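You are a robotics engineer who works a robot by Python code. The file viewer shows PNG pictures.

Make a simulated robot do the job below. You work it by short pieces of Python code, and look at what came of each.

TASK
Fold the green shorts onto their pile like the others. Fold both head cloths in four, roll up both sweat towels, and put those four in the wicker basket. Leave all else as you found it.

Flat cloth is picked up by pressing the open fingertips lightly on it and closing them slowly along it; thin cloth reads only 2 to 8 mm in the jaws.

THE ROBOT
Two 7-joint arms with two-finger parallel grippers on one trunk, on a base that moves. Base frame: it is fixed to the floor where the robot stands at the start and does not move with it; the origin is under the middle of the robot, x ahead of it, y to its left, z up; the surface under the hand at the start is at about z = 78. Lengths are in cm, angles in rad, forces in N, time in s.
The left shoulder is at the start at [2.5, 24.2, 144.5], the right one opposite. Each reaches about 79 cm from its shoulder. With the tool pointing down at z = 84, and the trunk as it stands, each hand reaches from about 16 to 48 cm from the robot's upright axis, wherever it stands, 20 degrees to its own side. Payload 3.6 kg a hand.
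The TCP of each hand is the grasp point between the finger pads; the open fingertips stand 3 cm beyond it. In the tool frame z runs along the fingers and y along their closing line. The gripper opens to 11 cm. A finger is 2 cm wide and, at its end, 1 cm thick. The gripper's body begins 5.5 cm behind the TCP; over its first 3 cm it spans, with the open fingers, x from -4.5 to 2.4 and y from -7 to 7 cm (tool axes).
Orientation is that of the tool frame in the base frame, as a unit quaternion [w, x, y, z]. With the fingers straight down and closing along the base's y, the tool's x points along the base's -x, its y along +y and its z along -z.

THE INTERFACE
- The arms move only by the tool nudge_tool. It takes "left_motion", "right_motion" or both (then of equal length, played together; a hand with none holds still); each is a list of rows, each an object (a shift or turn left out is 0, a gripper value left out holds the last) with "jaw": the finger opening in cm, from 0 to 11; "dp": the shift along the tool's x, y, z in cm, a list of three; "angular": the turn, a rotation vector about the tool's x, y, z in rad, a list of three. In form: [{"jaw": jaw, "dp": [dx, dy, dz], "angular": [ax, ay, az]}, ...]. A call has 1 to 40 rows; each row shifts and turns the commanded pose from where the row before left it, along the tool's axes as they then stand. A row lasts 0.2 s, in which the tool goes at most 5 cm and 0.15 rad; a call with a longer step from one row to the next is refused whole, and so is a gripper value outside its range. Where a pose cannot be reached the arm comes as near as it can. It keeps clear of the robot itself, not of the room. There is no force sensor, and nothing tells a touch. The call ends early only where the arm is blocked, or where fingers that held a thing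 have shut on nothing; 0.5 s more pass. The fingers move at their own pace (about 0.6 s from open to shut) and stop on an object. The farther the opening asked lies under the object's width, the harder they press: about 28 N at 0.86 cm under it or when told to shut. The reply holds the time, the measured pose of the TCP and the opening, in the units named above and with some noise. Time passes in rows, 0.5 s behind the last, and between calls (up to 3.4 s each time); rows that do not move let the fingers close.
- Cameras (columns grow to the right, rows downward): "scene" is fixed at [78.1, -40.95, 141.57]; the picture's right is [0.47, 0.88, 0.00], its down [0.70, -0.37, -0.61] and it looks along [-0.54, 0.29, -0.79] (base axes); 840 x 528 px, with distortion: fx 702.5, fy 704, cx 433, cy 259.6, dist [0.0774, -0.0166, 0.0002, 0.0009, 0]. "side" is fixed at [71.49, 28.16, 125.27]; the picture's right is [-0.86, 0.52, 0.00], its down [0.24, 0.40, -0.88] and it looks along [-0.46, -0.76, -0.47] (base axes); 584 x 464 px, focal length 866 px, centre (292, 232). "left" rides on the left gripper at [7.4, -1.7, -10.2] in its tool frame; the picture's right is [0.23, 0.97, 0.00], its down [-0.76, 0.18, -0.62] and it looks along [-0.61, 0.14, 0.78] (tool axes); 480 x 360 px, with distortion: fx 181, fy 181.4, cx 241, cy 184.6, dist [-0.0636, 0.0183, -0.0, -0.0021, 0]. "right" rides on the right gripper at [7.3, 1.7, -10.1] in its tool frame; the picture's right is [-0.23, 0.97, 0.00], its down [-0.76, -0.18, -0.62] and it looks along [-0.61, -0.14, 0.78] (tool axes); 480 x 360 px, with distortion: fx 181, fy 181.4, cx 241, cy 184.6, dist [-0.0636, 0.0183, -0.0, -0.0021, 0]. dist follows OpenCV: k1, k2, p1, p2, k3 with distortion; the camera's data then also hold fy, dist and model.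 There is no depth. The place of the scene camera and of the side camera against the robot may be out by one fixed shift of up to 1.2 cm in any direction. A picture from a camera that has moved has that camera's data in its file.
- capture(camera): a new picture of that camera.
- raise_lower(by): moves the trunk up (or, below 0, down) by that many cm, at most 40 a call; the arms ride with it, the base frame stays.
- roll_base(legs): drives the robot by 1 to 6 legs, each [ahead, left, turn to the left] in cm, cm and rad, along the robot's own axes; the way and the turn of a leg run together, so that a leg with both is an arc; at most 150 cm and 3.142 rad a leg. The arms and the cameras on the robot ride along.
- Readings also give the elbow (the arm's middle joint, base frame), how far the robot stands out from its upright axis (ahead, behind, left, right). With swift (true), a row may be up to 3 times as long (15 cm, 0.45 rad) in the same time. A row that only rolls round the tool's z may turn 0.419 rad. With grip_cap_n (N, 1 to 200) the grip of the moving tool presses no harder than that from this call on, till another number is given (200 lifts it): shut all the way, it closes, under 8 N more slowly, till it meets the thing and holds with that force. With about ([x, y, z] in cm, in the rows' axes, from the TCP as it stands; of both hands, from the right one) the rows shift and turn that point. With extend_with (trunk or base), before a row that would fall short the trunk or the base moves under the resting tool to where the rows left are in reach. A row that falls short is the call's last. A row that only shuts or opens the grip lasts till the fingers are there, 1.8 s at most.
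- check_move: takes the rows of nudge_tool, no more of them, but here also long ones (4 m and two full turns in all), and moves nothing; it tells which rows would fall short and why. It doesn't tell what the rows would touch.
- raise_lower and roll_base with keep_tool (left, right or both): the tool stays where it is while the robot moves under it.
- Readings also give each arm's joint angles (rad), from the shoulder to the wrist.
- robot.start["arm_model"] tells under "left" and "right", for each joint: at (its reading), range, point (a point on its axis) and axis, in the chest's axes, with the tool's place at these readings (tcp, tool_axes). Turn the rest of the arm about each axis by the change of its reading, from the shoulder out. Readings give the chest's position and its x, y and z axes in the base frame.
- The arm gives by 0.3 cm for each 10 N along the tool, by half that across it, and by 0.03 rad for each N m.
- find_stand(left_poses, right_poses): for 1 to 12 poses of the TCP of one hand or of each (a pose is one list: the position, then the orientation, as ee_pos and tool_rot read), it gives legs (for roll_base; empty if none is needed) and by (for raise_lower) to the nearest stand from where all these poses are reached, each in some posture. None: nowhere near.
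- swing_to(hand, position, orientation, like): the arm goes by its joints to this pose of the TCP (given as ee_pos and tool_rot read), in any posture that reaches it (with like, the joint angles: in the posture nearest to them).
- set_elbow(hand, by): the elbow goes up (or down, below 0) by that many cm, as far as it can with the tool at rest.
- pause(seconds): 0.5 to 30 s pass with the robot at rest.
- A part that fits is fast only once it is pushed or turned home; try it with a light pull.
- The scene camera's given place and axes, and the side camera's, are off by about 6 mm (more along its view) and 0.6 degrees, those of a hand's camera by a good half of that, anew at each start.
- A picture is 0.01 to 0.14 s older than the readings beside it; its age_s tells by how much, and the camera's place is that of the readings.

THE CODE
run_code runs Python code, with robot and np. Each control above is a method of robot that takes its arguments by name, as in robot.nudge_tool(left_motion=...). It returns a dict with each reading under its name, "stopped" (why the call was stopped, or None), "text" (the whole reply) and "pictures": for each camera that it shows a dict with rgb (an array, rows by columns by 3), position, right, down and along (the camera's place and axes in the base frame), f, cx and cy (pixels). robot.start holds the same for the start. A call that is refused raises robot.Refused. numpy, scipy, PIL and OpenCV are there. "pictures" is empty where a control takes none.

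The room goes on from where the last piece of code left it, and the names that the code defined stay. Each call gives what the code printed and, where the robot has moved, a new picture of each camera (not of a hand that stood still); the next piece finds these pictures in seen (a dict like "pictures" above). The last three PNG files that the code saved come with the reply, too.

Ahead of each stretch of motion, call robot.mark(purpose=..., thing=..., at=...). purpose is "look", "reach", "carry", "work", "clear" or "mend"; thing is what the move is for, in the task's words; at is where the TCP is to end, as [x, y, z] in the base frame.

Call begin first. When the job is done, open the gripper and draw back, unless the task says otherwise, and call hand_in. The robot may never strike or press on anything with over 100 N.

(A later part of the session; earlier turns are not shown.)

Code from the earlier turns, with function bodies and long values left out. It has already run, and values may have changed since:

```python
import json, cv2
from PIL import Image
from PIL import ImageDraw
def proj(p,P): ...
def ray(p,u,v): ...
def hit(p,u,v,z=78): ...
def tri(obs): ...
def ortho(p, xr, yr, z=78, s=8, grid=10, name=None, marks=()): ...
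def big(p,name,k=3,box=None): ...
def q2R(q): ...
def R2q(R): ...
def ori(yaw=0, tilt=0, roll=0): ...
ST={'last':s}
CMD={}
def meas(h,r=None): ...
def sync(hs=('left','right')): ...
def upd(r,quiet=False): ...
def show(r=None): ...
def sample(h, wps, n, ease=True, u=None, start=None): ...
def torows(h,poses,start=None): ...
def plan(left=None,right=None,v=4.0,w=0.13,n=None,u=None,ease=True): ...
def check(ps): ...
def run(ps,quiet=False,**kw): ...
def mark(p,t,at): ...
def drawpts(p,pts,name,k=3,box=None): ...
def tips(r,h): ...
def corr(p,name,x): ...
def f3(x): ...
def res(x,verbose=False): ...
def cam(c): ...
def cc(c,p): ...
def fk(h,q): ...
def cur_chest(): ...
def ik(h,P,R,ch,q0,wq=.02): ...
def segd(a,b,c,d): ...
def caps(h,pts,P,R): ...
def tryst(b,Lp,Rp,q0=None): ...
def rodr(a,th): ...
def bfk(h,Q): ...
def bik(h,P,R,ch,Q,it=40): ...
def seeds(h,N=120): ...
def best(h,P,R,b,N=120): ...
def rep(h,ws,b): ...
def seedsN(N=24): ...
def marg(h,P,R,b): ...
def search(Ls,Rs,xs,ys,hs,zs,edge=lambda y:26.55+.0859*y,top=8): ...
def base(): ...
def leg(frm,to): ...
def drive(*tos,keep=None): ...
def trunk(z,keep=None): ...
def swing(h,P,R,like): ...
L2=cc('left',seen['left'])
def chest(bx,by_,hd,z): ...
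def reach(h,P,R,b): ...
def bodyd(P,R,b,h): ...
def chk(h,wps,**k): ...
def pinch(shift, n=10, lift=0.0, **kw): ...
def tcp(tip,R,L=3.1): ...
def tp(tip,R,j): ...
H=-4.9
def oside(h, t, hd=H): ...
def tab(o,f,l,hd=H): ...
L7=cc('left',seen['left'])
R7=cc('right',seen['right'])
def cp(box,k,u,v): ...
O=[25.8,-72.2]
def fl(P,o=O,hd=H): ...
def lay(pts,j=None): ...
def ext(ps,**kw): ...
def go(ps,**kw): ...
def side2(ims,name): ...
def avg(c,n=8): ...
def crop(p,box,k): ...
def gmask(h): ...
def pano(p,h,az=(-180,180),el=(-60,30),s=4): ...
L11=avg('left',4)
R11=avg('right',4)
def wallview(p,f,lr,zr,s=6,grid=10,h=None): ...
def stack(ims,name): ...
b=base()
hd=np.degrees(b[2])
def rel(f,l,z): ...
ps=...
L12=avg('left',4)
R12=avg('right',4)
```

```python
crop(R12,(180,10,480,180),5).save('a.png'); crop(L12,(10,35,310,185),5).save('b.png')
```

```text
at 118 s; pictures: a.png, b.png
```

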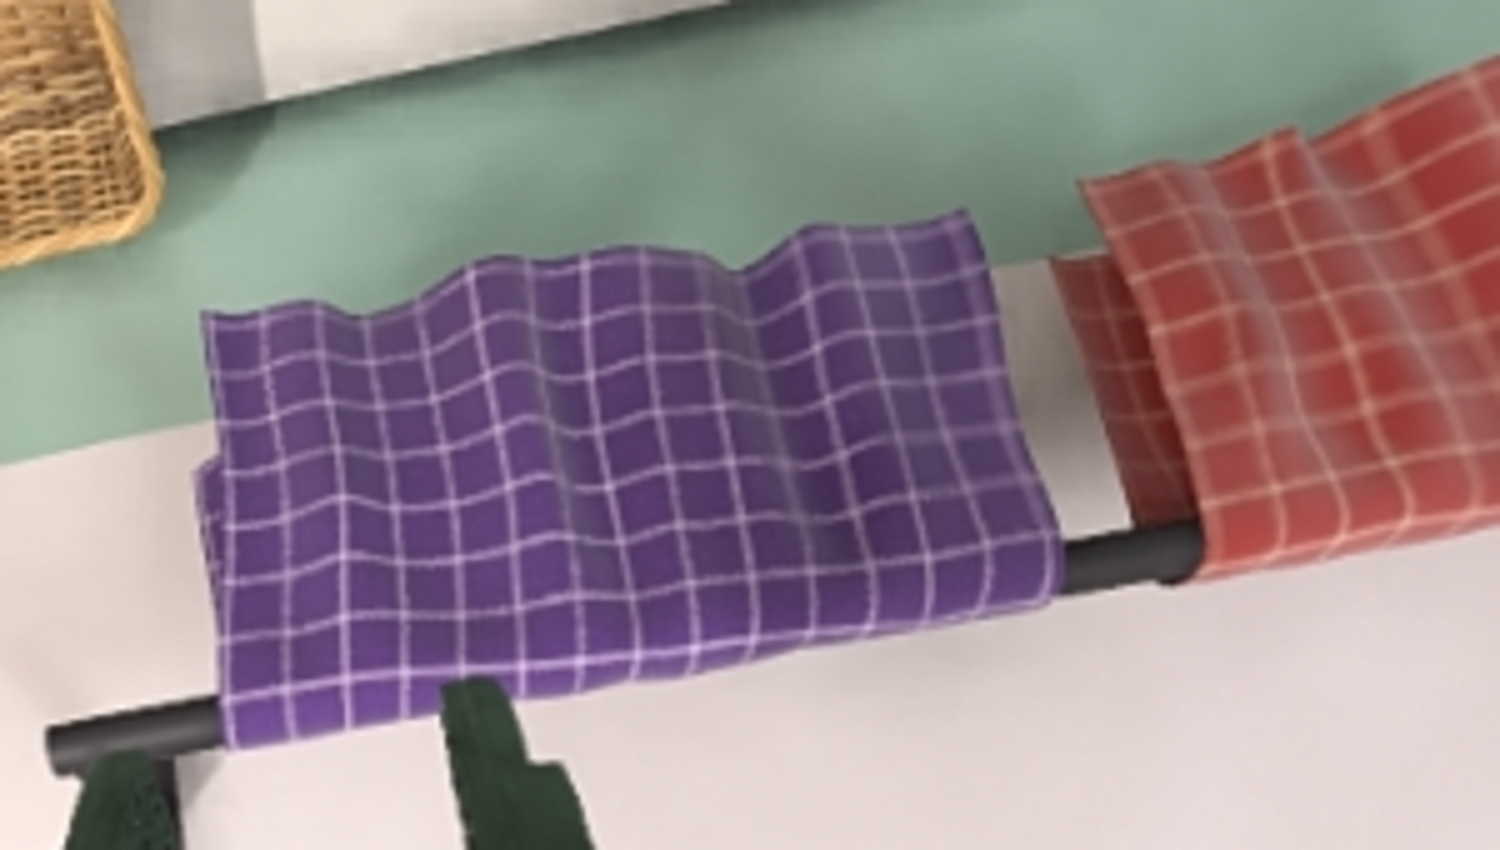

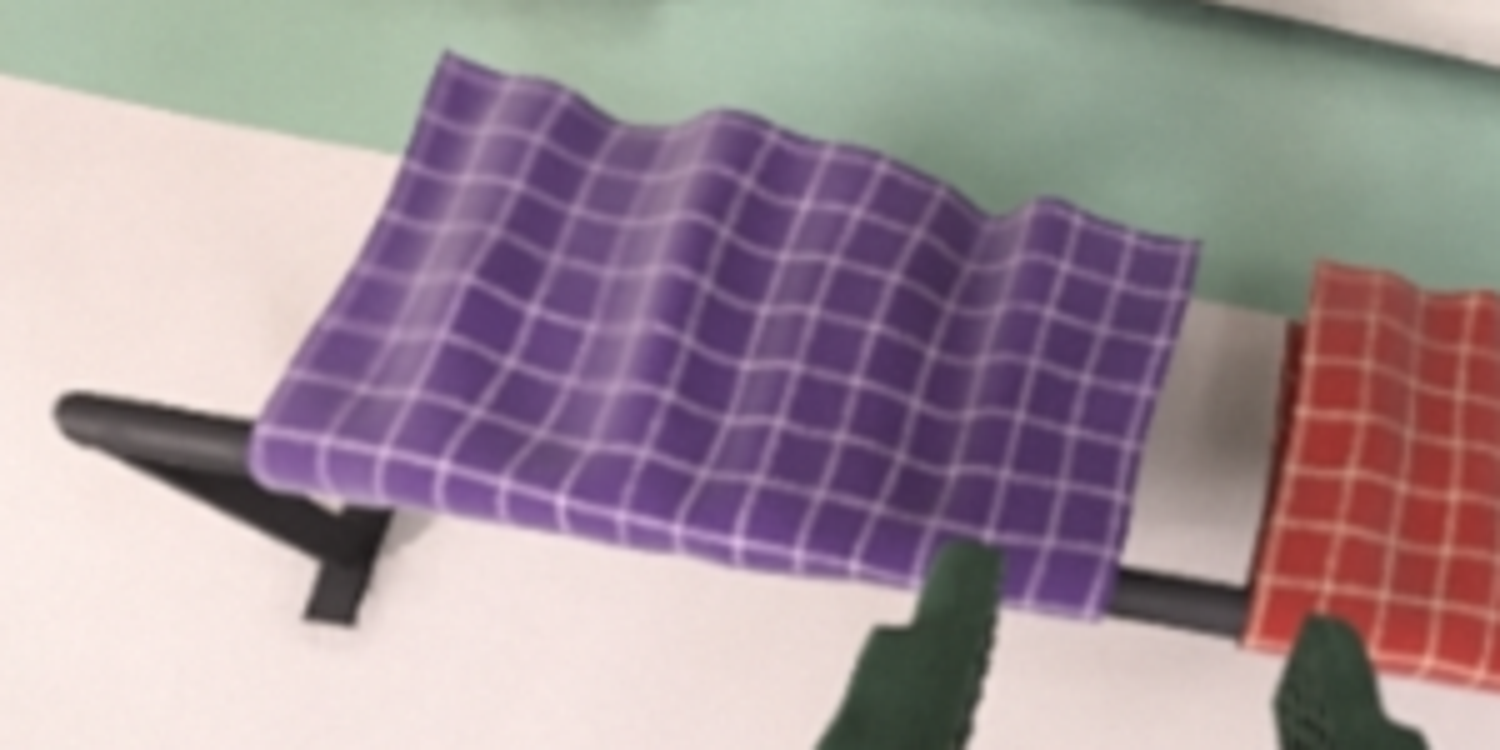

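```python
br,bl=(180,10),(10,35)
def T(nm,a,b):
    X,e=tri([(R12,*cp(br,5,*a)),(L12,*cp(bl,5,*b))]); print(nm,'f,l',fl(X),'z',round(X[2],2),'err',round(e[0],2)); return X
T('rail end',(52,750),(68,417)); T('rail@purple left',(1062,568),(1115,592)); T('rail@purple right',(222,722),(255,452))
T('purple FR',(202,311),(446,50)); T('purple FL',(967,210),(1201,241)); T('red FR',(1078,181),(1320,259)); T('red BR',(1048,258),(1292,322))
T('purple grid 7,0',(225,700),(262,432)); T('purple grid left row7',(1058,596),(1100,605))
def hitf(p,u,v,f):
    d=ray(p,u,v); n=np.r_[tab([0,0],1,0),0]; t=(f-(p['position']-np.r_[O,0])@n)/(d@n); X=p['position']+t*d; return np.r_[fl(X),round(X[2],2)]
for f in (50,51.5,53): print('purple BR',hitf(R12,*cp(br,5,194,472),f))
# fixed references to check the two hand cameras in these postures
print('basket rim far-left',hit(R12,211,47,88.3),hit(L12,131,28,88.3))
```

```text
rail end f,l [51.18  0.88] z 124.18 err 0.76
rail@purple left f,l [50.78 40.92] z 124.14 err 0.62
rail@purple right f,l [50.96  7.94] z 124.38 err 0.71
purple FR f,l [49.78  9.7 ] z 105.95 err 0.74
purple FL f,l [50.15 42.  ] z 107.9 err 0.63
red FR f,l [50.77 47.35] z 106.94 err 0.62
red BR f,l [52.67 46.77] z 108.87 err 0.68
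purple grid 7,0 f,l [50.59  8.24] z 123.67 err 0.73
purple grid left row7 f,l [50.79 40.46] z 125.0 err 0.4
purple BR [ 50.     8.26 112.75]
purple BR [ 51.5    8.05 111.6 ]
purple BR [ 53.     7.83 110.44]
basket rim far-left [ 83.26577616 -69.69248279  88.3       ] [ 87.10559829 -71.48341629  88.3       ]
at 118 s; pictures: none, as the robot has not moved
```

```python
def bnow(): b=base(); return (b[0],b[1],np.degrees(b[2]),ST['last']['chest position'][2])
def jpath(h,q1):
    q0=np.array(ST['last'][h+'_joint angles']); t=np.linspace(0,1,11)[:,None]; Q=q0+t*(q1-q0)
    p,R,pts,_=bfk(h,Q); cp_,cR=cur_chest(); return cR.apply(p)+cp_,cR.apply(pts[:,3])+cp_
for f,l,z,t in [(38,38,133,58),(30,42,135,50),(20,55,135,45)]:
    P=np.r_[tab(O,f,l),z]; R=oside('left',t)
    o=best('left',P,R,bnow()); q=o[-1][1]; print((f,l,z),round(o[-1][0],2),np.round(q,2))
    p,el=jpath('left',q); print('   tool',[tuple(np.round(np.r_[fl(x),x[2]]).astype(int).tolist()) for x in p])
for t in (50,60):
  for h,l in(('left',38),('right',11.5)):
    R=oside(h,t); P=tcp(np.r_[tab(O,51.6,l),124],R); print(t,h,round(reach(h,P,R,bnow()),1),round(marg(h,P,R,bnow()),2))
```

```text
(38, 38, 133) 0.67 [ 1.77  0.55 -1.72  1.84  1.12 -1.51  0.36]
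   tool [(30, 42, 135), (32, 57, 140), (30, 69, 142), (27, 78, 140), (25, 82, 135), (26, 80, 129), (29, 73, 125), (33, 64, 124), (36, 54, 126), (38, 45, 129), (38, 38, 133)]
(30, 42, 135) 0.38 [ 1.82  0.75 -1.61  2.13  1.43 -1.72  0.4 ]
   tool [(30, 42, 135), (31, 55, 140), (29, 67, 142), (25, 75, 141), (23, 78, 137), (23, 76, 133), (25, 71, 130), (28, 64, 129), (30, 55, 130), (30, 48, 132), (30, 42, 135)]
(20, 55, 135) 0.03 [ 1.56  1.31 -1.21  2.48  1.65 -1.77  0.14]
   tool [(30, 42, 135), (30, 52, 139), (28, 61, 142), (25, 68, 143), (22, 72, 141), (19, 73, 139), (18, 72, 137), (19, 69, 135), (19, 65, 134), (20, 60, 134), (20, 55, 135)]
50 left 53.3 0.72
50 right 52.8 0.8
60 left 51.5 0.77
60 right 50.9 0.85
at 118 s; pictures: none, as the robot has not moved
```

```python
P=np.r_[tab(O,33,40),134]; R=oside('left',56)
o=best('left',P,R,bnow()); print(o[-1][:2])
mark('reach','purple head cloth',P)
try: swing('left',P,R,o[-1][1])
except robot.Refused as e: print('refused',e)
```

```text
(np.float64(0.459459276230056), array([ 1.89476017,  0.65339411, -1.80334968,  2.05381072,  1.23301775,
       -1.56850705,  0.47221765]))
t 123.2 stopped None base [8.3, -43.98, -0.091] chest [9.1, -44.01, 141.08] trunk [-52.4, 24.0] out [57.0, 30.0, 48.0, 49.0]
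  left [ 62.14 -35.15 133.91] err [0. 0. 0.] 0.0 jaw 4.9 q [1.866, 0.651, -1.773, 2.053, 1.229, -1.593, 0.468] el [40.21, -5.83, 147.71]
  right [ 57.03 -63.03 134.98] err [-0.09  0.04  0.06] 0.0 jaw 5.01 q [1.6, 0.695, -1.297, 2.005, 1.656, -1.906, 1.785] el [33.11, -88.2, 142.1]
at 123 s; pictures: scene, left, side
```

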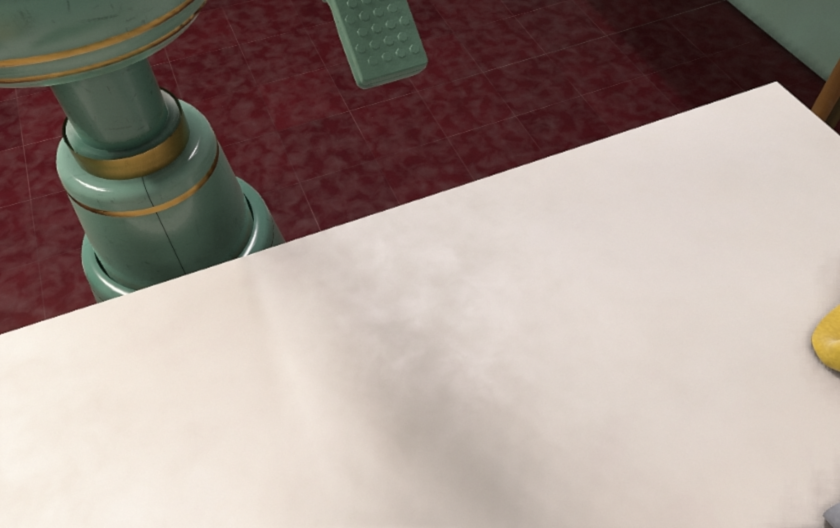

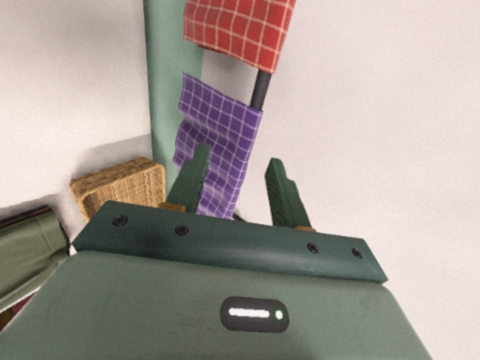

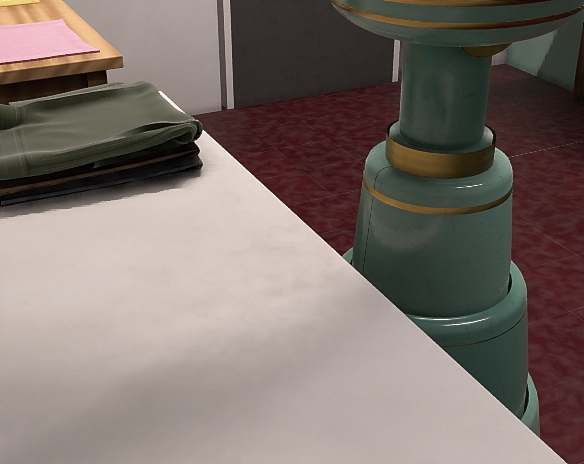

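```python
TT=58; RAIL={'left':np.array([51.0,124.1]),'right':np.array([51.0,124.1])}; LG={'left':37.5,'right':11.5}
def rp(h,d,t=None,off=0,l=None,j=None):
    # fingertip d cm past the rail's axis along the fingers; off: across (up and back +)
    t=TT if t is None else t; a=np.radians(t); f,z=RAIL[h]+d*np.array([np.sin(a),-np.cos(a)])+off*np.array([np.cos(a),np.sin(a)])
    R=oside(h,t); return (tcp(np.r_[tab(O,f,LG[h] if l is None else l),z],R),R,j)
mark('reach','purple head cloth',rp('right',-4)[0])
ps=plan(left=[rp('left',-4,j=4.5)],right=[rp('right',-4,j=4.5)],w=.148); print(len(ps['left'])); go(ps)
L13=avg('left',3); R13=avg('right',3)
def railpts(h,l0,l1): return [np.r_[tab(O,RAIL[h][0],l),RAIL[h][1]] for l in np.arange(l0,l1,1.)]
side2([drawpts(L13,railpts('left',20,52),None,4,(150,0,330,225)),drawpts(R13,railpts('right',0,30),None,4,(150,0,330,225))],'a.png')
```

```text
13
every row is in reach
t 126.8 stopped None base [8.3, -43.98, -0.091] chest [9.13, -44.02, 141.03] trunk [-52.4, 24.0] out [69.0, 30.0, 42.0, 44.0]
  left [ 73.74 -38.69 127.96] err [-0.08 -0.01  0.1 ] 0.004 jaw 4.6 q [1.684, 0.421, -1.799, 1.504, 0.984, -1.229, 0.222] el [43.51, -12.61, 143.1]
  right [ 71.58 -64.53 127.95] err [-0.02  0.05  0.09] 0.005 jaw 4.39 q [1.492, 0.545, -1.522, 1.555, 0.909, -1.299, 0.047] el [35.81, -84.29, 138.39]
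at 127 s; pictures: scene, right, left, side, a.png
```

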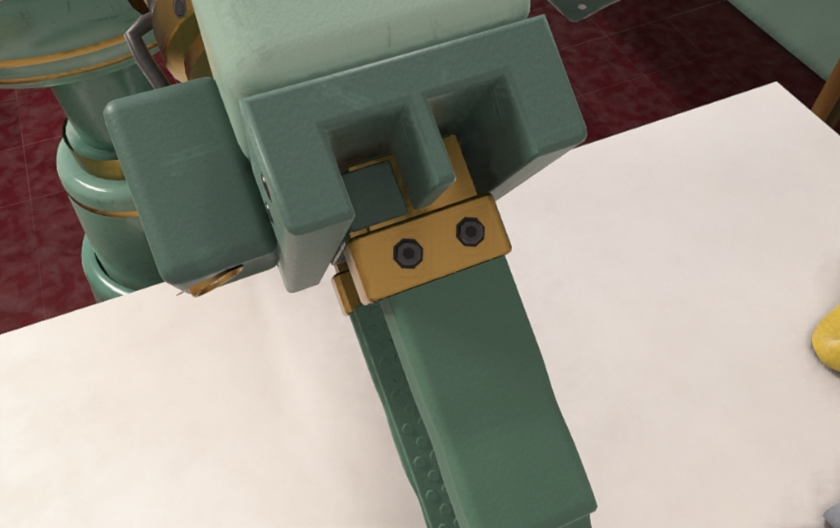

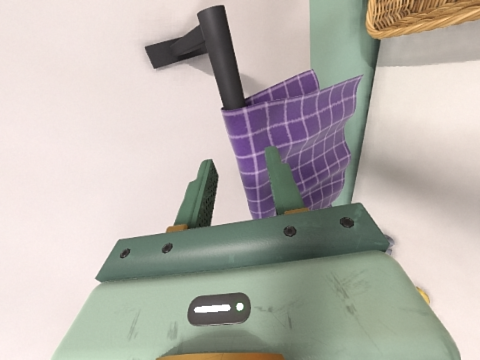

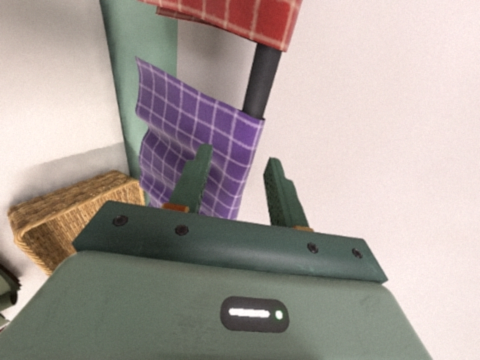

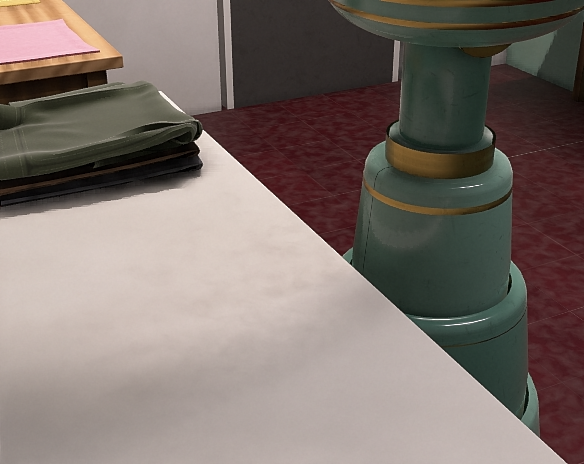

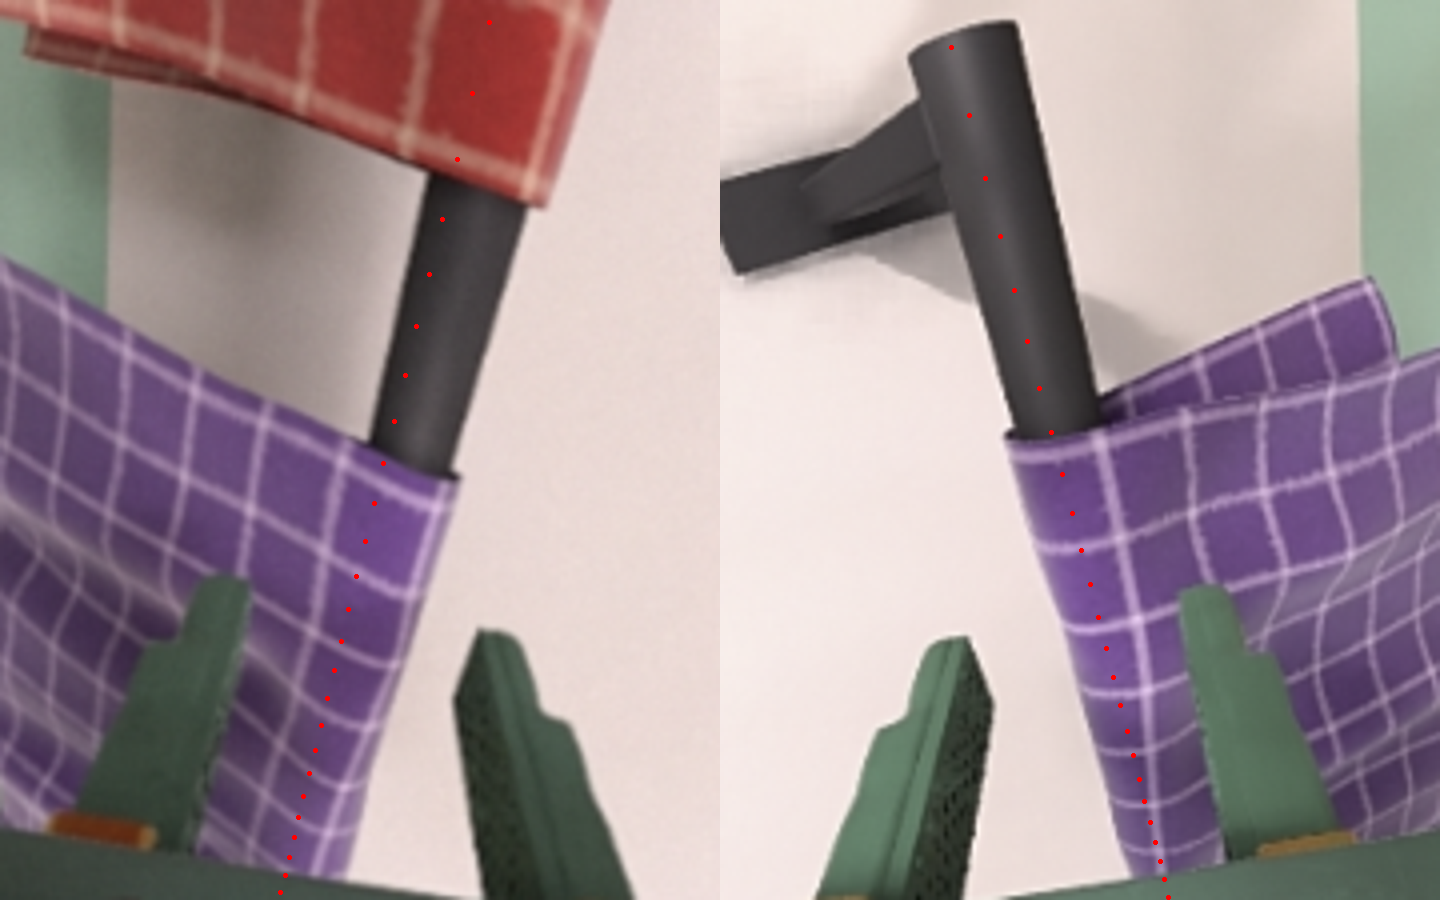

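```python
nf=np.r_[tab([0,0],1,0),0]
def ang(p,u,v): d=ray(p,u,v); return np.arctan2(d[2],d@nf)
def cfz(p): return np.array([fl(p['position'])[0],p['position'][2]])
b0=(150,0)
for h,p,e1,e2,row7 in [('left',L13,[(428,178),(372,440)],[(526,210),(449,472)],(437,515)),('right',R13,[(910,60),(1013,428)],[(1017,28),(1100,398)],(1103,455))]:
    a1=np.mean([ang(p,*cp(b0,4,u-(720 if h=='right' else 0),v)) for u,v in e1]); a2=np.mean([ang(p,*cp(b0,4,u-(720 if h=='right' else 0),v)) for u,v in e2])
    c=cfz(p); D=np.linalg.norm(RAIL[h]-c); a=(a1+a2)/2
    a7=ang(p,*cp(b0,4,row7[0]-(720 if h=='right' else 0),row7[1]))
    print(h,'cam',c,'dist',round(D,2),'dia',round(D*abs(a1-a2),2),'centre',np.round(c+D*np.array([np.cos(a),np.sin(a)]),2),'view elev',round(np.degrees(a),1),'row7 off',round(D*(a7-a),2))
print(tri([(R13,*cp(b0,4,963-720,38)),(R12,*cp(br,5,50,750))]))
X=tri([(R13,*cp(b0,4,1055-720,436)),(R12,*cp(br,5,220,722))])[0]; print(fl(X),X[2])
X=tri([(R13,361.5,75),(R12,*cp(br,5,202,311))])[0]; print('FR',fl(X),X[2])
X=tri([(R13,312.5,69),(R12,*cp(br,5,194,472))])[0]; print('BR',fl(X),X[2])
print('edges',hitf(L13,*cp(b0,4,410,456),50.3),hitf(R13,*cp(b0,4,1055-720,436),50.3))
```

```text
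left cam [ 35.4        131.98829668] dist 17.48 dia 1.97 centre [ 51.24 124.6 ] view elev -25.0 row7 off 1.0
right cam [ 35.08       131.83342648] dist 17.7 dia 2.06 centre [ 50.9 123.9] view elev -26.6 row7 off -0.84
(array([ 76.64531225, -75.72970519, 123.63172612]), [np.float64(0.20209828730256865), np.float64(0.2020982873025674)])
[50.39  7.92] 124.07951248290415
FR [49.78  9.76] 105.09571773262563
BR [53.47  7.85] 110.20640377524832
edges [ 50.3   40.62 125.04] [ 50.3    7.9  124.37]
at 127 s; pictures: none, as the robot has not moved
```

```python
RAIL={'left':np.array([51.2,124.6]),'right':np.array([50.75,123.95])}; LG={'left':37.3,'right':11.3}; TL_={'left':36,'right':86}
mark('reach','purple head cloth',rp('right',.7,86)[0])
ps=plan(left=[rp('left',-3,42),rp('left',-1.5,36),rp('left',.7,36)],right=[rp('right',-3,78),rp('right',-1.5,86),rp('right',.7,86)],v=2)
go(ps)
mark('work','purple head cloth',CMD['right'][0])
run({h:[(CMD[h][0],CMD[h][1],0.)] for h in('left','right')},grip_cap_n=10)
L14=cam('left'); R14=cam('right')
side2([crop(L14,(150,60,330,225),4),crop(R14,(150,60,330,225),4)],'a.png')
```

```text
every row is in reach
t 128.6 stopped None base [8.29, -43.98, -0.091] chest [9.1, -44.05, 141.0] trunk [-52.4, 24.0] out [74.0, 30.0, 34.0, 43.0]
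  left [ 78.43 -39.34 126.62] err [-0.16 -0.05  0.08] 0.007 jaw 4.6 q [1.655, 0.162, -1.681, 0.838, 1.604, -1.25, -0.436] el [44.41, -20.61, 142.6]
  right [ 74.82 -65.06 124.26] err [-0.12  0.01  0.14] 0.003 jaw 4.39 q [1.272, 0.49, -1.573, 1.403, -0.017, -1.093, 0.482] el [35.19, -82.69, 131.89]
t 131.0 stopped None base [8.3, -43.98, -0.09] chest [9.27, -44.08, 141.02] trunk [-52.4, 24.0] out [73.0, 30.0, 34.0, 43.0]
  left [ 78.74 -39.33 126.7 ] err [ 0.15 -0.04  0.16] 0.01 jaw 2.42 q [1.656, 0.166, -1.682, 0.846, 1.587, -1.241, -0.426] el [44.41, -20.49, 142.71]
  right [ 74.9  -65.07 123.91] err [-0.04  0.   -0.21] 0.017 jaw 2.37 q [1.271, 0.492, -1.569, 1.407, -0.003, -1.089, 0.469] el [35.2, -82.79, 131.9]
at 131 s; pictures: scene, right, left, side, a.png
```

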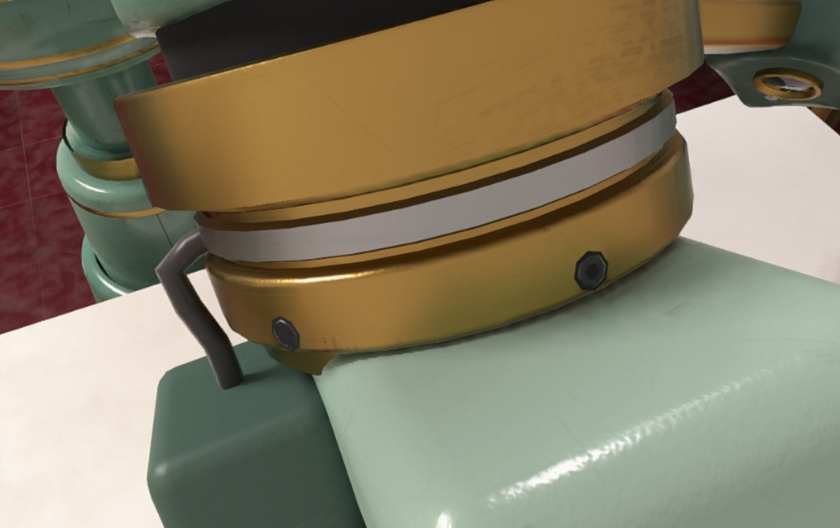

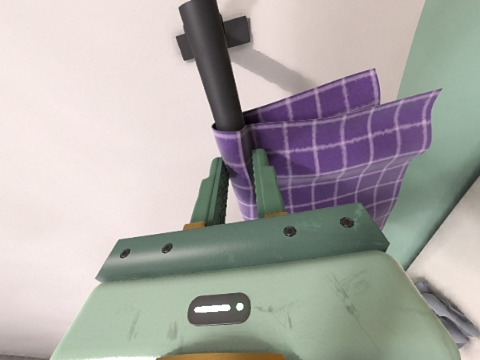

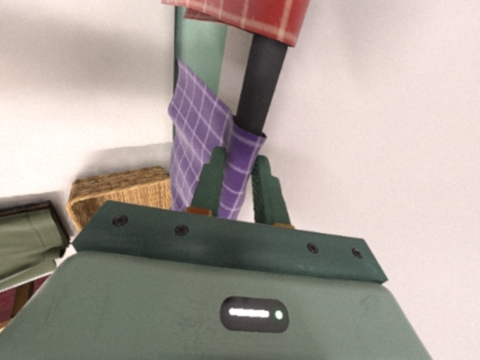

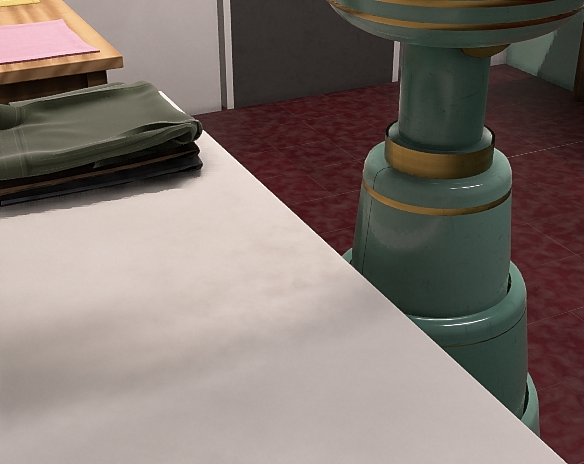

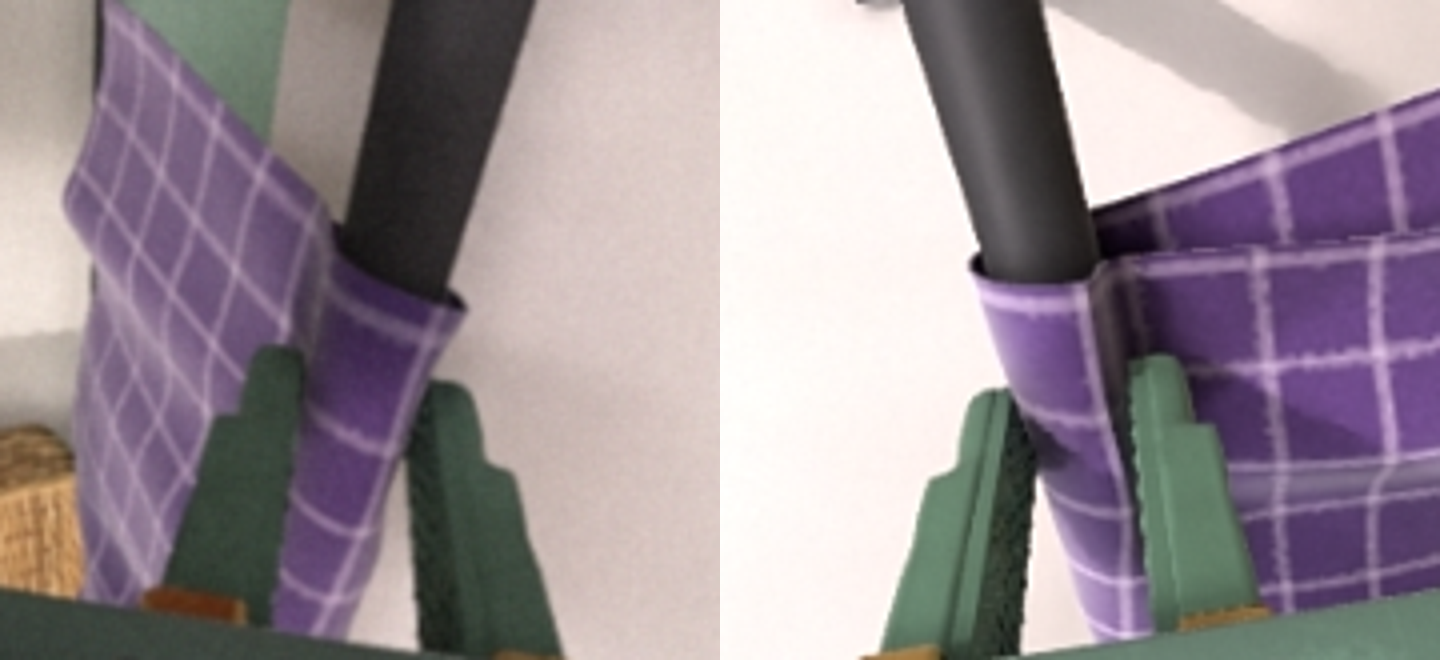

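```python
side2([crop(R14,(200,50,460,170),5)],'a.png'); side2([crop(L14,(160,40,290,230),6),crop(L13,(120,40,290,230),6)],'b.png')
for f in (50,51,52,53): print(f,'front',hitf(R14,442,89,f),'back',hitf(R14,376,68,f))
```

```text
50 front [ 50.     8.58 108.59] back [ 50.     6.17 113.76]
51 front [ 51.     9.01 107.41] back [ 51.     6.41 113.01]
52 front [ 52.     9.45 106.24] back [ 52.     6.64 112.26]
53 front [ 53.     9.88 105.07] back [ 53.     6.88 111.51]
at 131 s; pictures: a.png, b.png
```

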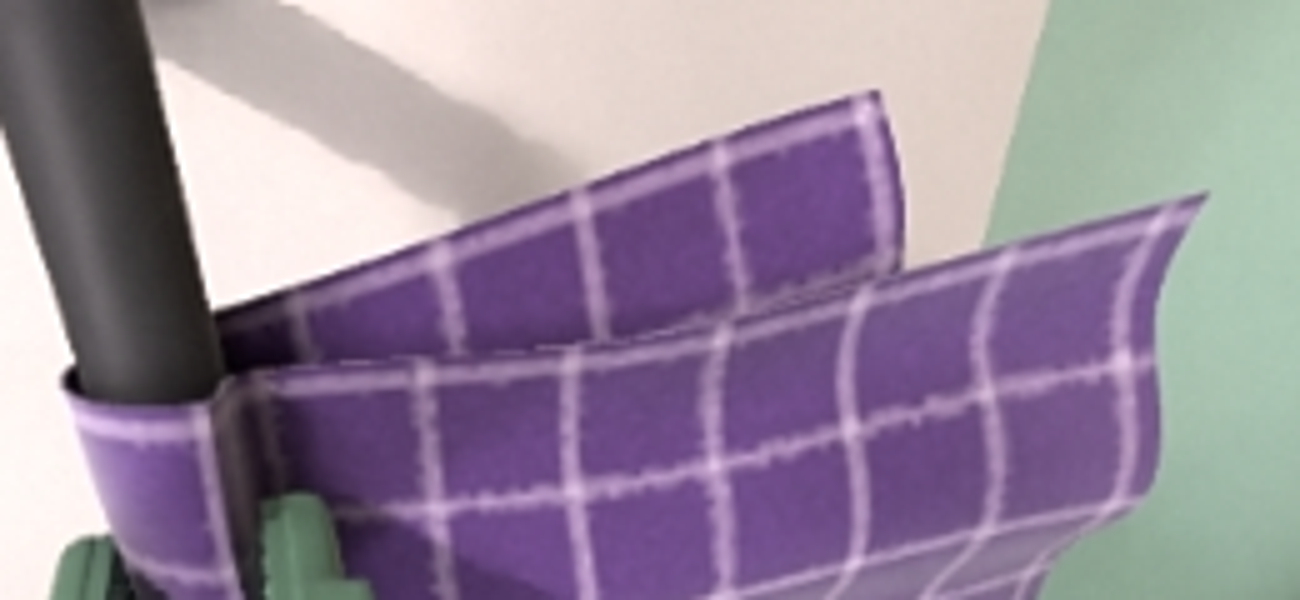

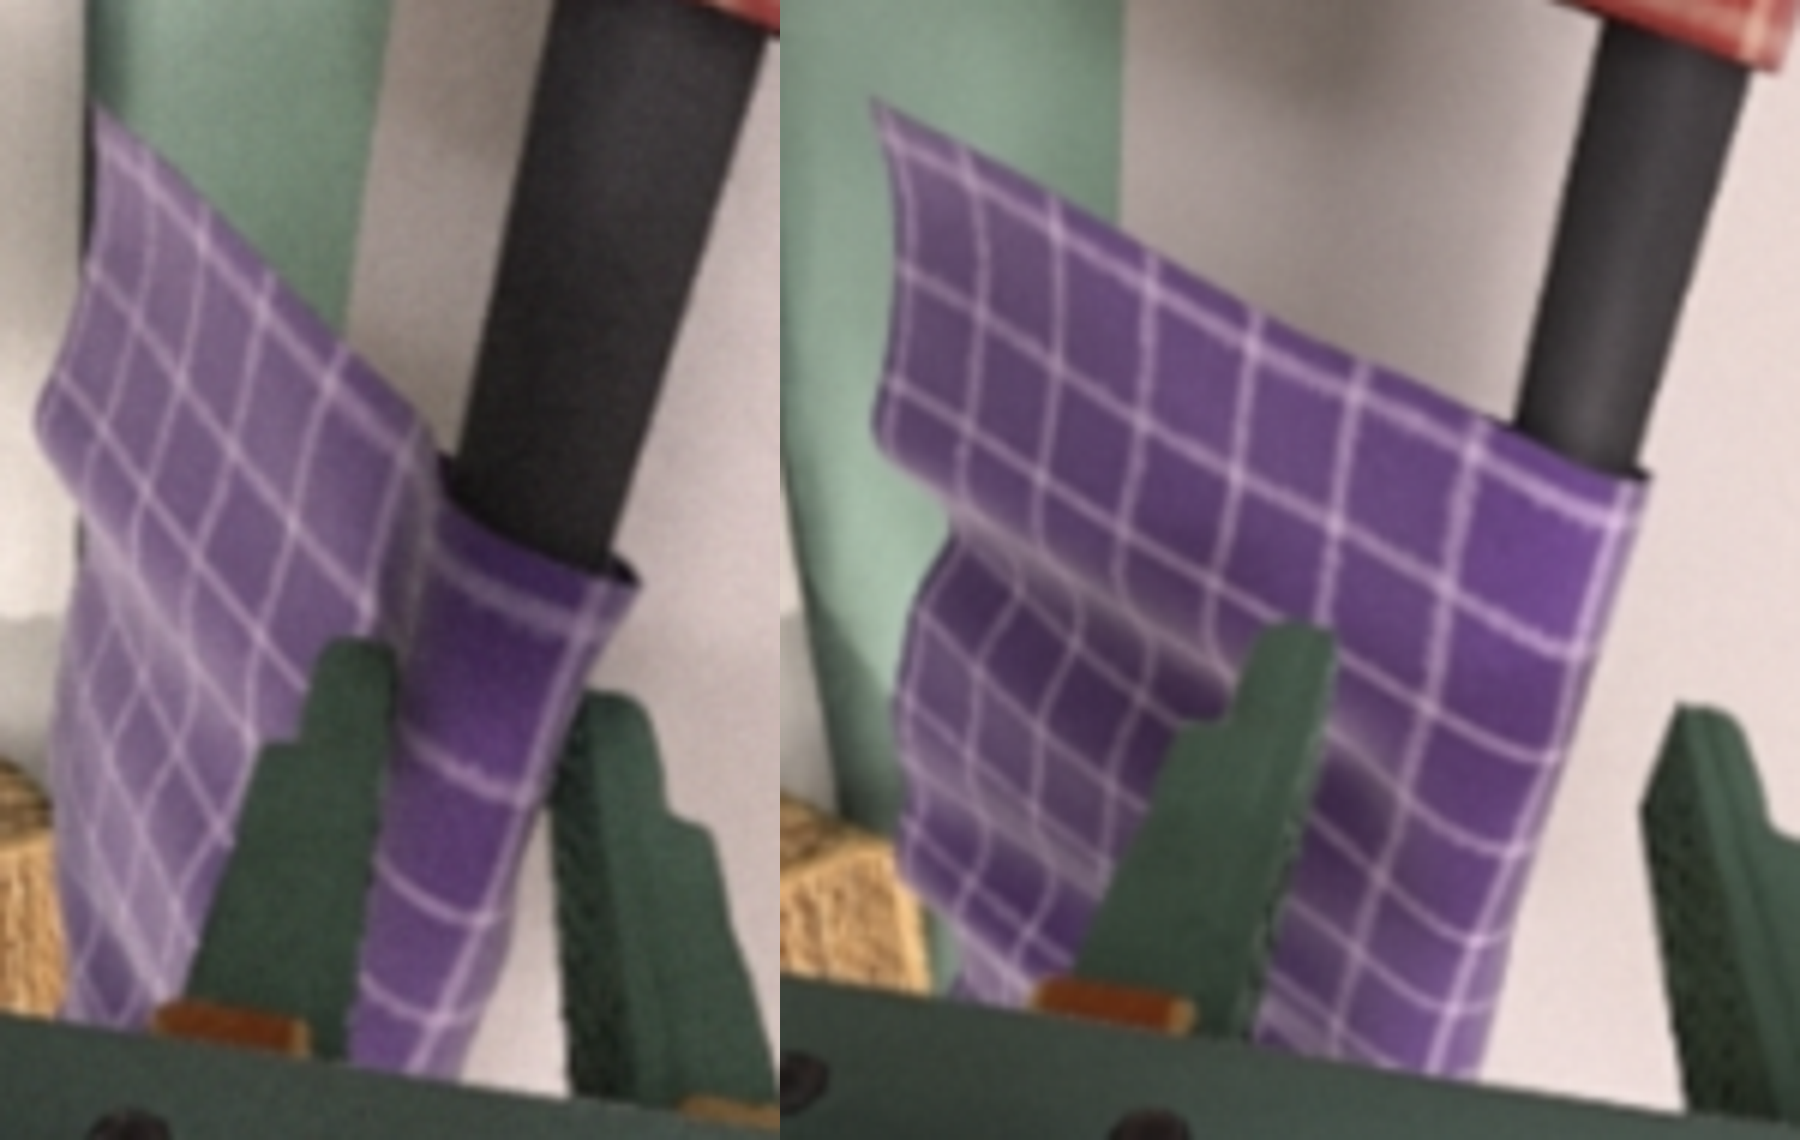

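```python
OFF={'left':.3,'right':-.39}; SG={'left':1,'right':-1}; DD={'left':1.55,'right':1.95}
ps={}
for h in OFF:
    t=TL_[h]; o1=OFF[h]+SG[h]*.56
    ps[h]=[rp(h,.7,t,OFF[h],j=3.2),rp(h,.7,t,o1,j=3.2)]+[rp(h,d,t,o1,j=3.2) for d in np.linspace(.7,DD[h],5)[1:]]+[rp(h,DD[h],t,o1,j=3.2),rp(h,DD[h],t,OFF[h]+SG[h]*.25,j=0),rp(h,DD[h],t,OFF[h],j=0),rp(h,DD[h],t,OFF[h],j=0)]
mark('work','purple head cloth',ps['right'][-1][0])
go(ps)
L15=cam('left'); R15=cam('right')
side2([crop(L15,(160,40,330,225),4),crop(R15,(180,40,460,225),4)],'a.png')
```

```text
every row is in reach
t 134.1 stopped None base [8.3, -43.98, -0.091] chest [9.1, -43.99, 141.01] trunk [-52.4, 24.0] out [74.0, 30.0, 32.0, 42.0]
  left [ 79.23 -39.4  126.08] err [-0.1  -0.05  0.05] 0.007 jaw 2.47 q [1.635, 0.119, -1.662, 0.744, 1.604, -1.239, -0.494] el [44.41, -22.0, 142.09]
  right [ 76.09 -65.14 123.75] err [-0.07  0.04  0.11] 0.008 jaw 2.52 q [1.264, 0.456, -1.564, 1.319, -0.058, -1.044, 0.485] el [35.6, -81.7, 131.61]
at 134 s; pictures: scene, right, left, side, a.png
```

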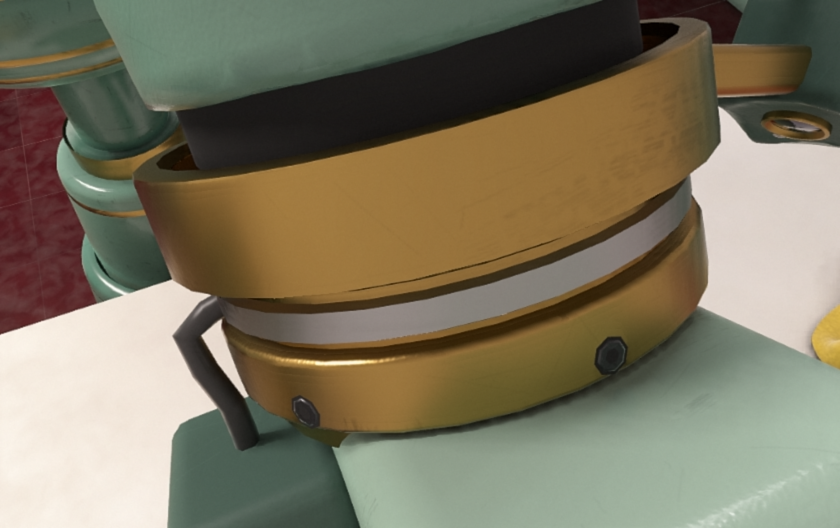

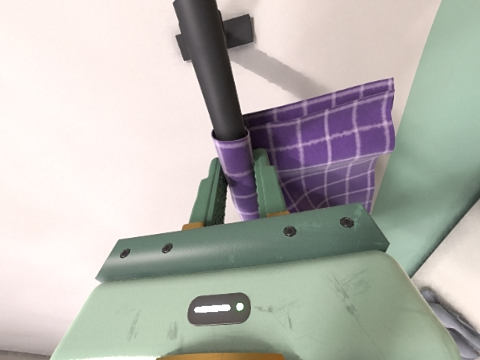

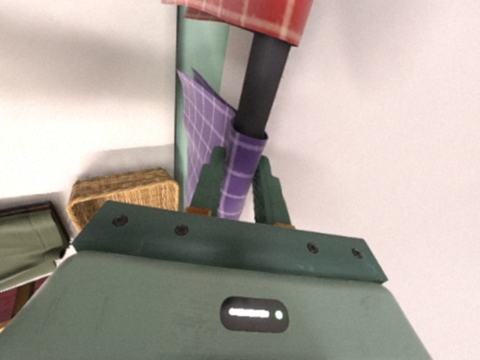

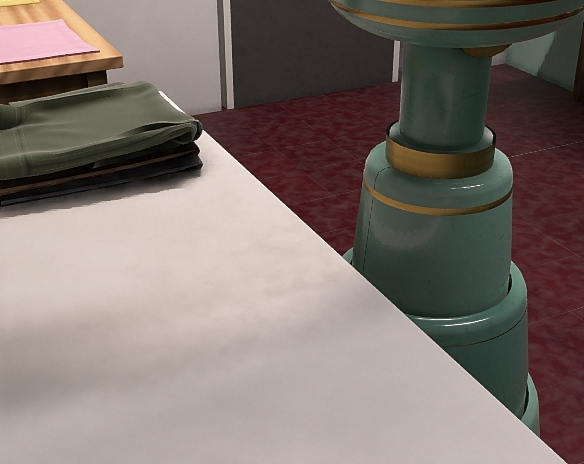

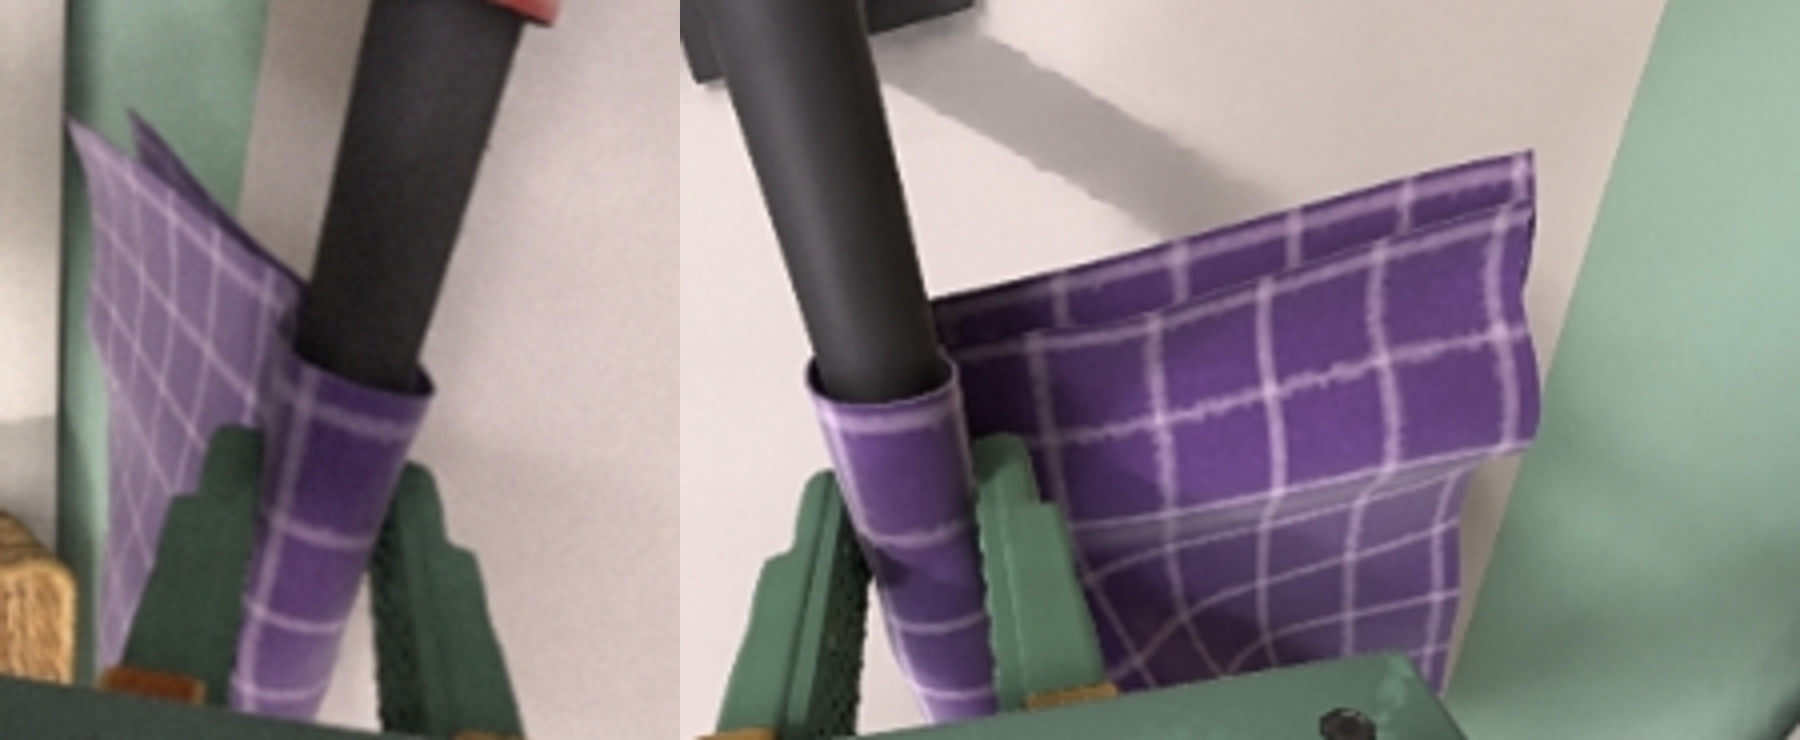

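```python
R15=avg('right',6); L15=avg('left',6)
side2([crop(R14,(200,105,300,225),7),crop(R15,(200,105,300,225),7)],'a.png'); side2([crop(L14,(190,100,290,225),7),crop(L15,(190,100,290,225),7)],'b.png')
```

```text
at 135 s; pictures: a.png, b.png
```

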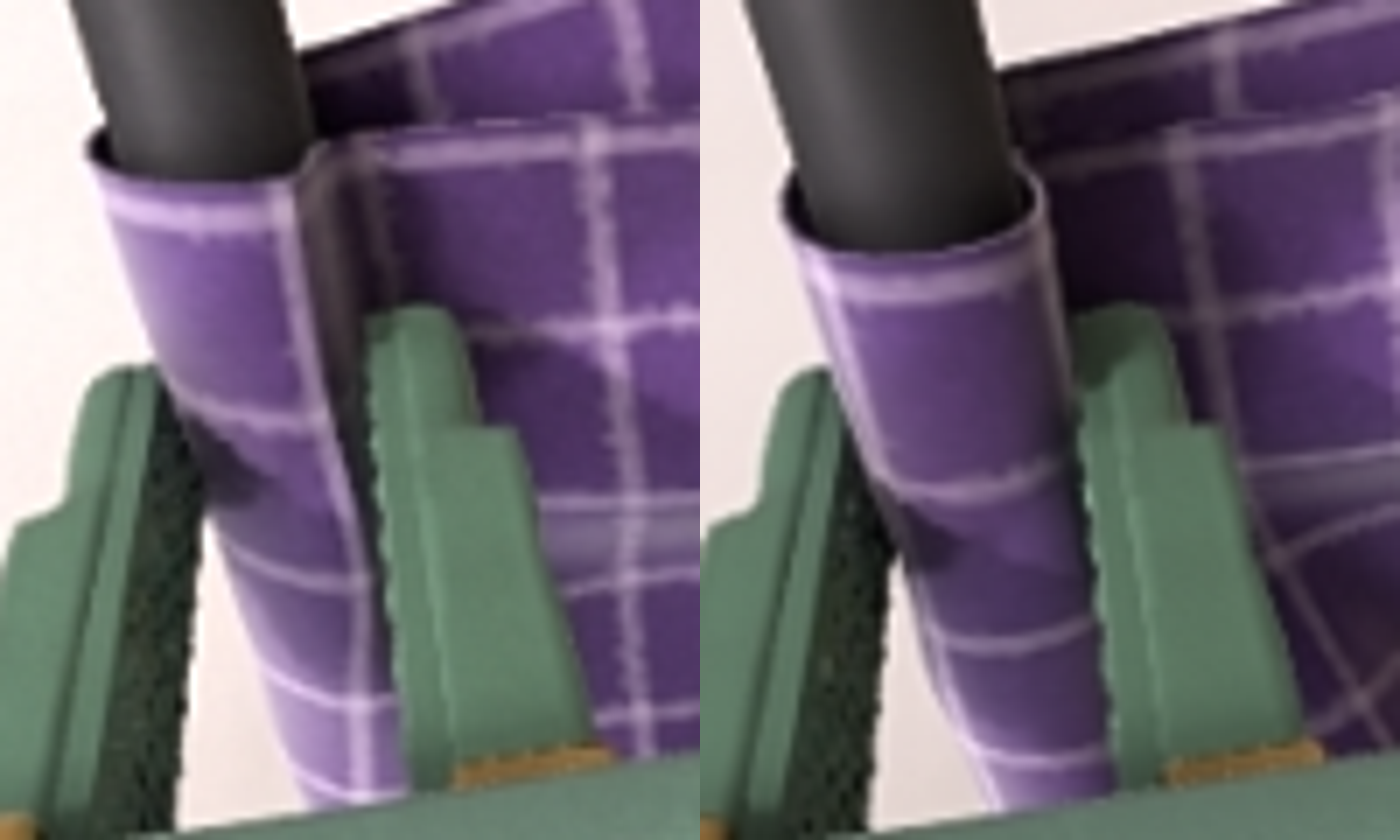

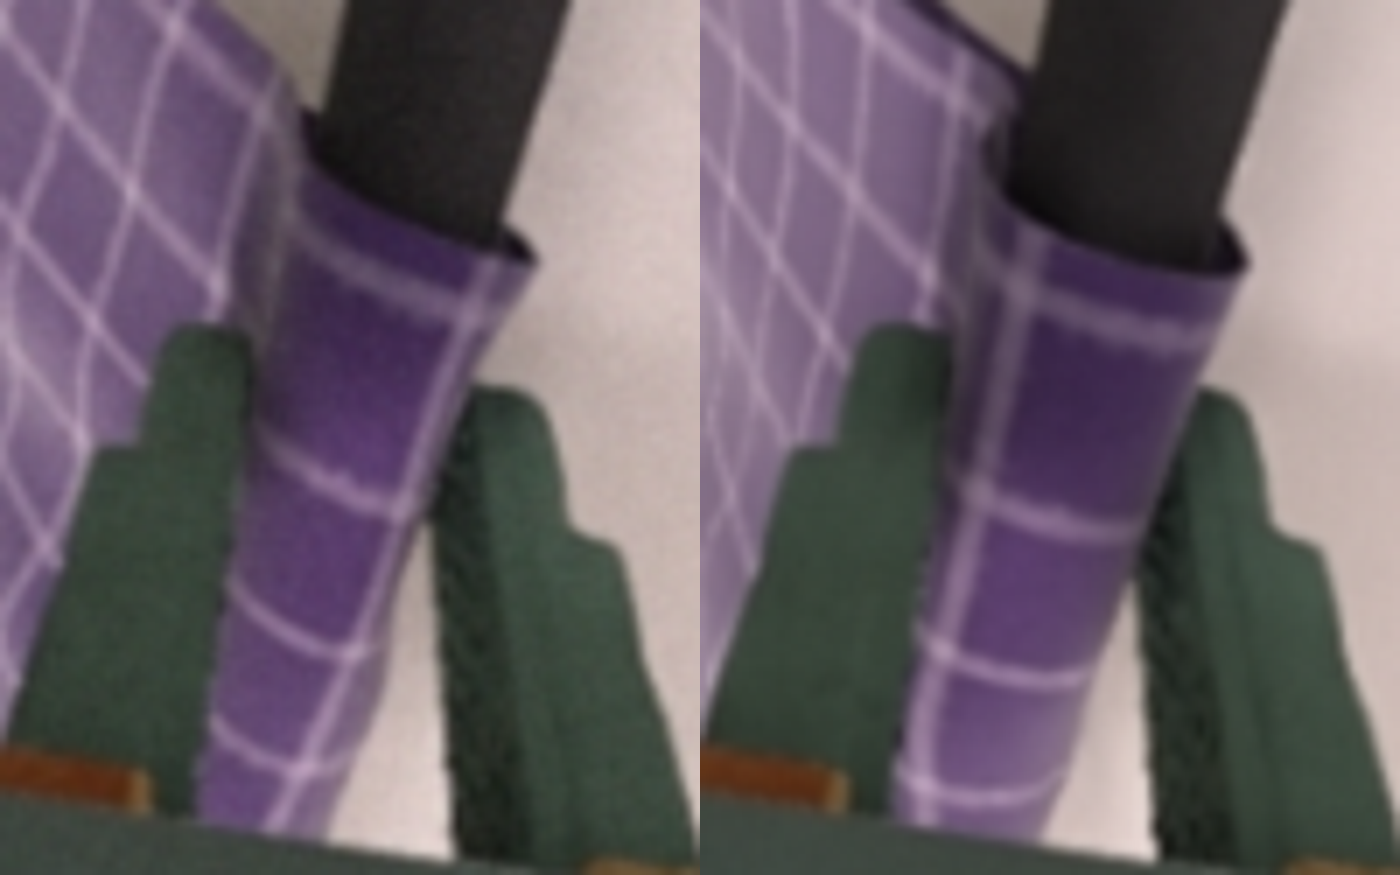

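```python
ps={}; D2={'left':1.0,'right':1.4}
for h in OFF:
    t=TL_[h]; o1=OFF[h]+SG[h]*.56
    ps[h]=[rp(h,DD[h],t,OFF[h],j=3.2),rp(h,DD[h],t,o1,j=3.2)]+[rp(h,d,t,o1,j=3.2) for d in np.linspace(DD[h],D2[h],3)[1:]]+[rp(h,D2[h],t,o1,j=3.2),rp(h,D2[h],t,OFF[h]+SG[h]*.25,j=0),rp(h,D2[h],t,OFF[h],j=0),rp(h,D2[h],t,OFF[h],j=0)]
mark('mend','purple head cloth',ps['right'][-1][0])
run(ps)
R16=avg('right',3); L16=avg('left',3)
side2([crop(L16,(190,100,290,225),6),crop(R16,(200,70,420,225),5)],'a.png')
```

```text
t 137.1 stopped None base [8.29, -43.98, -0.091] chest [9.12, -44.02, 141.01] trunk [-52.4, 24.0] out [74.0, 30.0, 33.0, 42.0]
  left [ 78.89 -39.37 126.54] err [-0.12 -0.05  0.06] 0.008 jaw 2.41 q [1.644, 0.14, -1.658, 0.785, 1.602, -1.255, -0.466] el [44.39, -21.4, 142.28]
  right [ 75.58 -65.07 123.78] err [-0.03  0.06  0.1 ] 0.004 jaw 2.43 q [1.257, 0.468, -1.552, 1.353, -0.042, -1.061, 0.478] el [35.4, -82.11, 131.4]
at 138 s; pictures: scene, right, left, side, a.png
```

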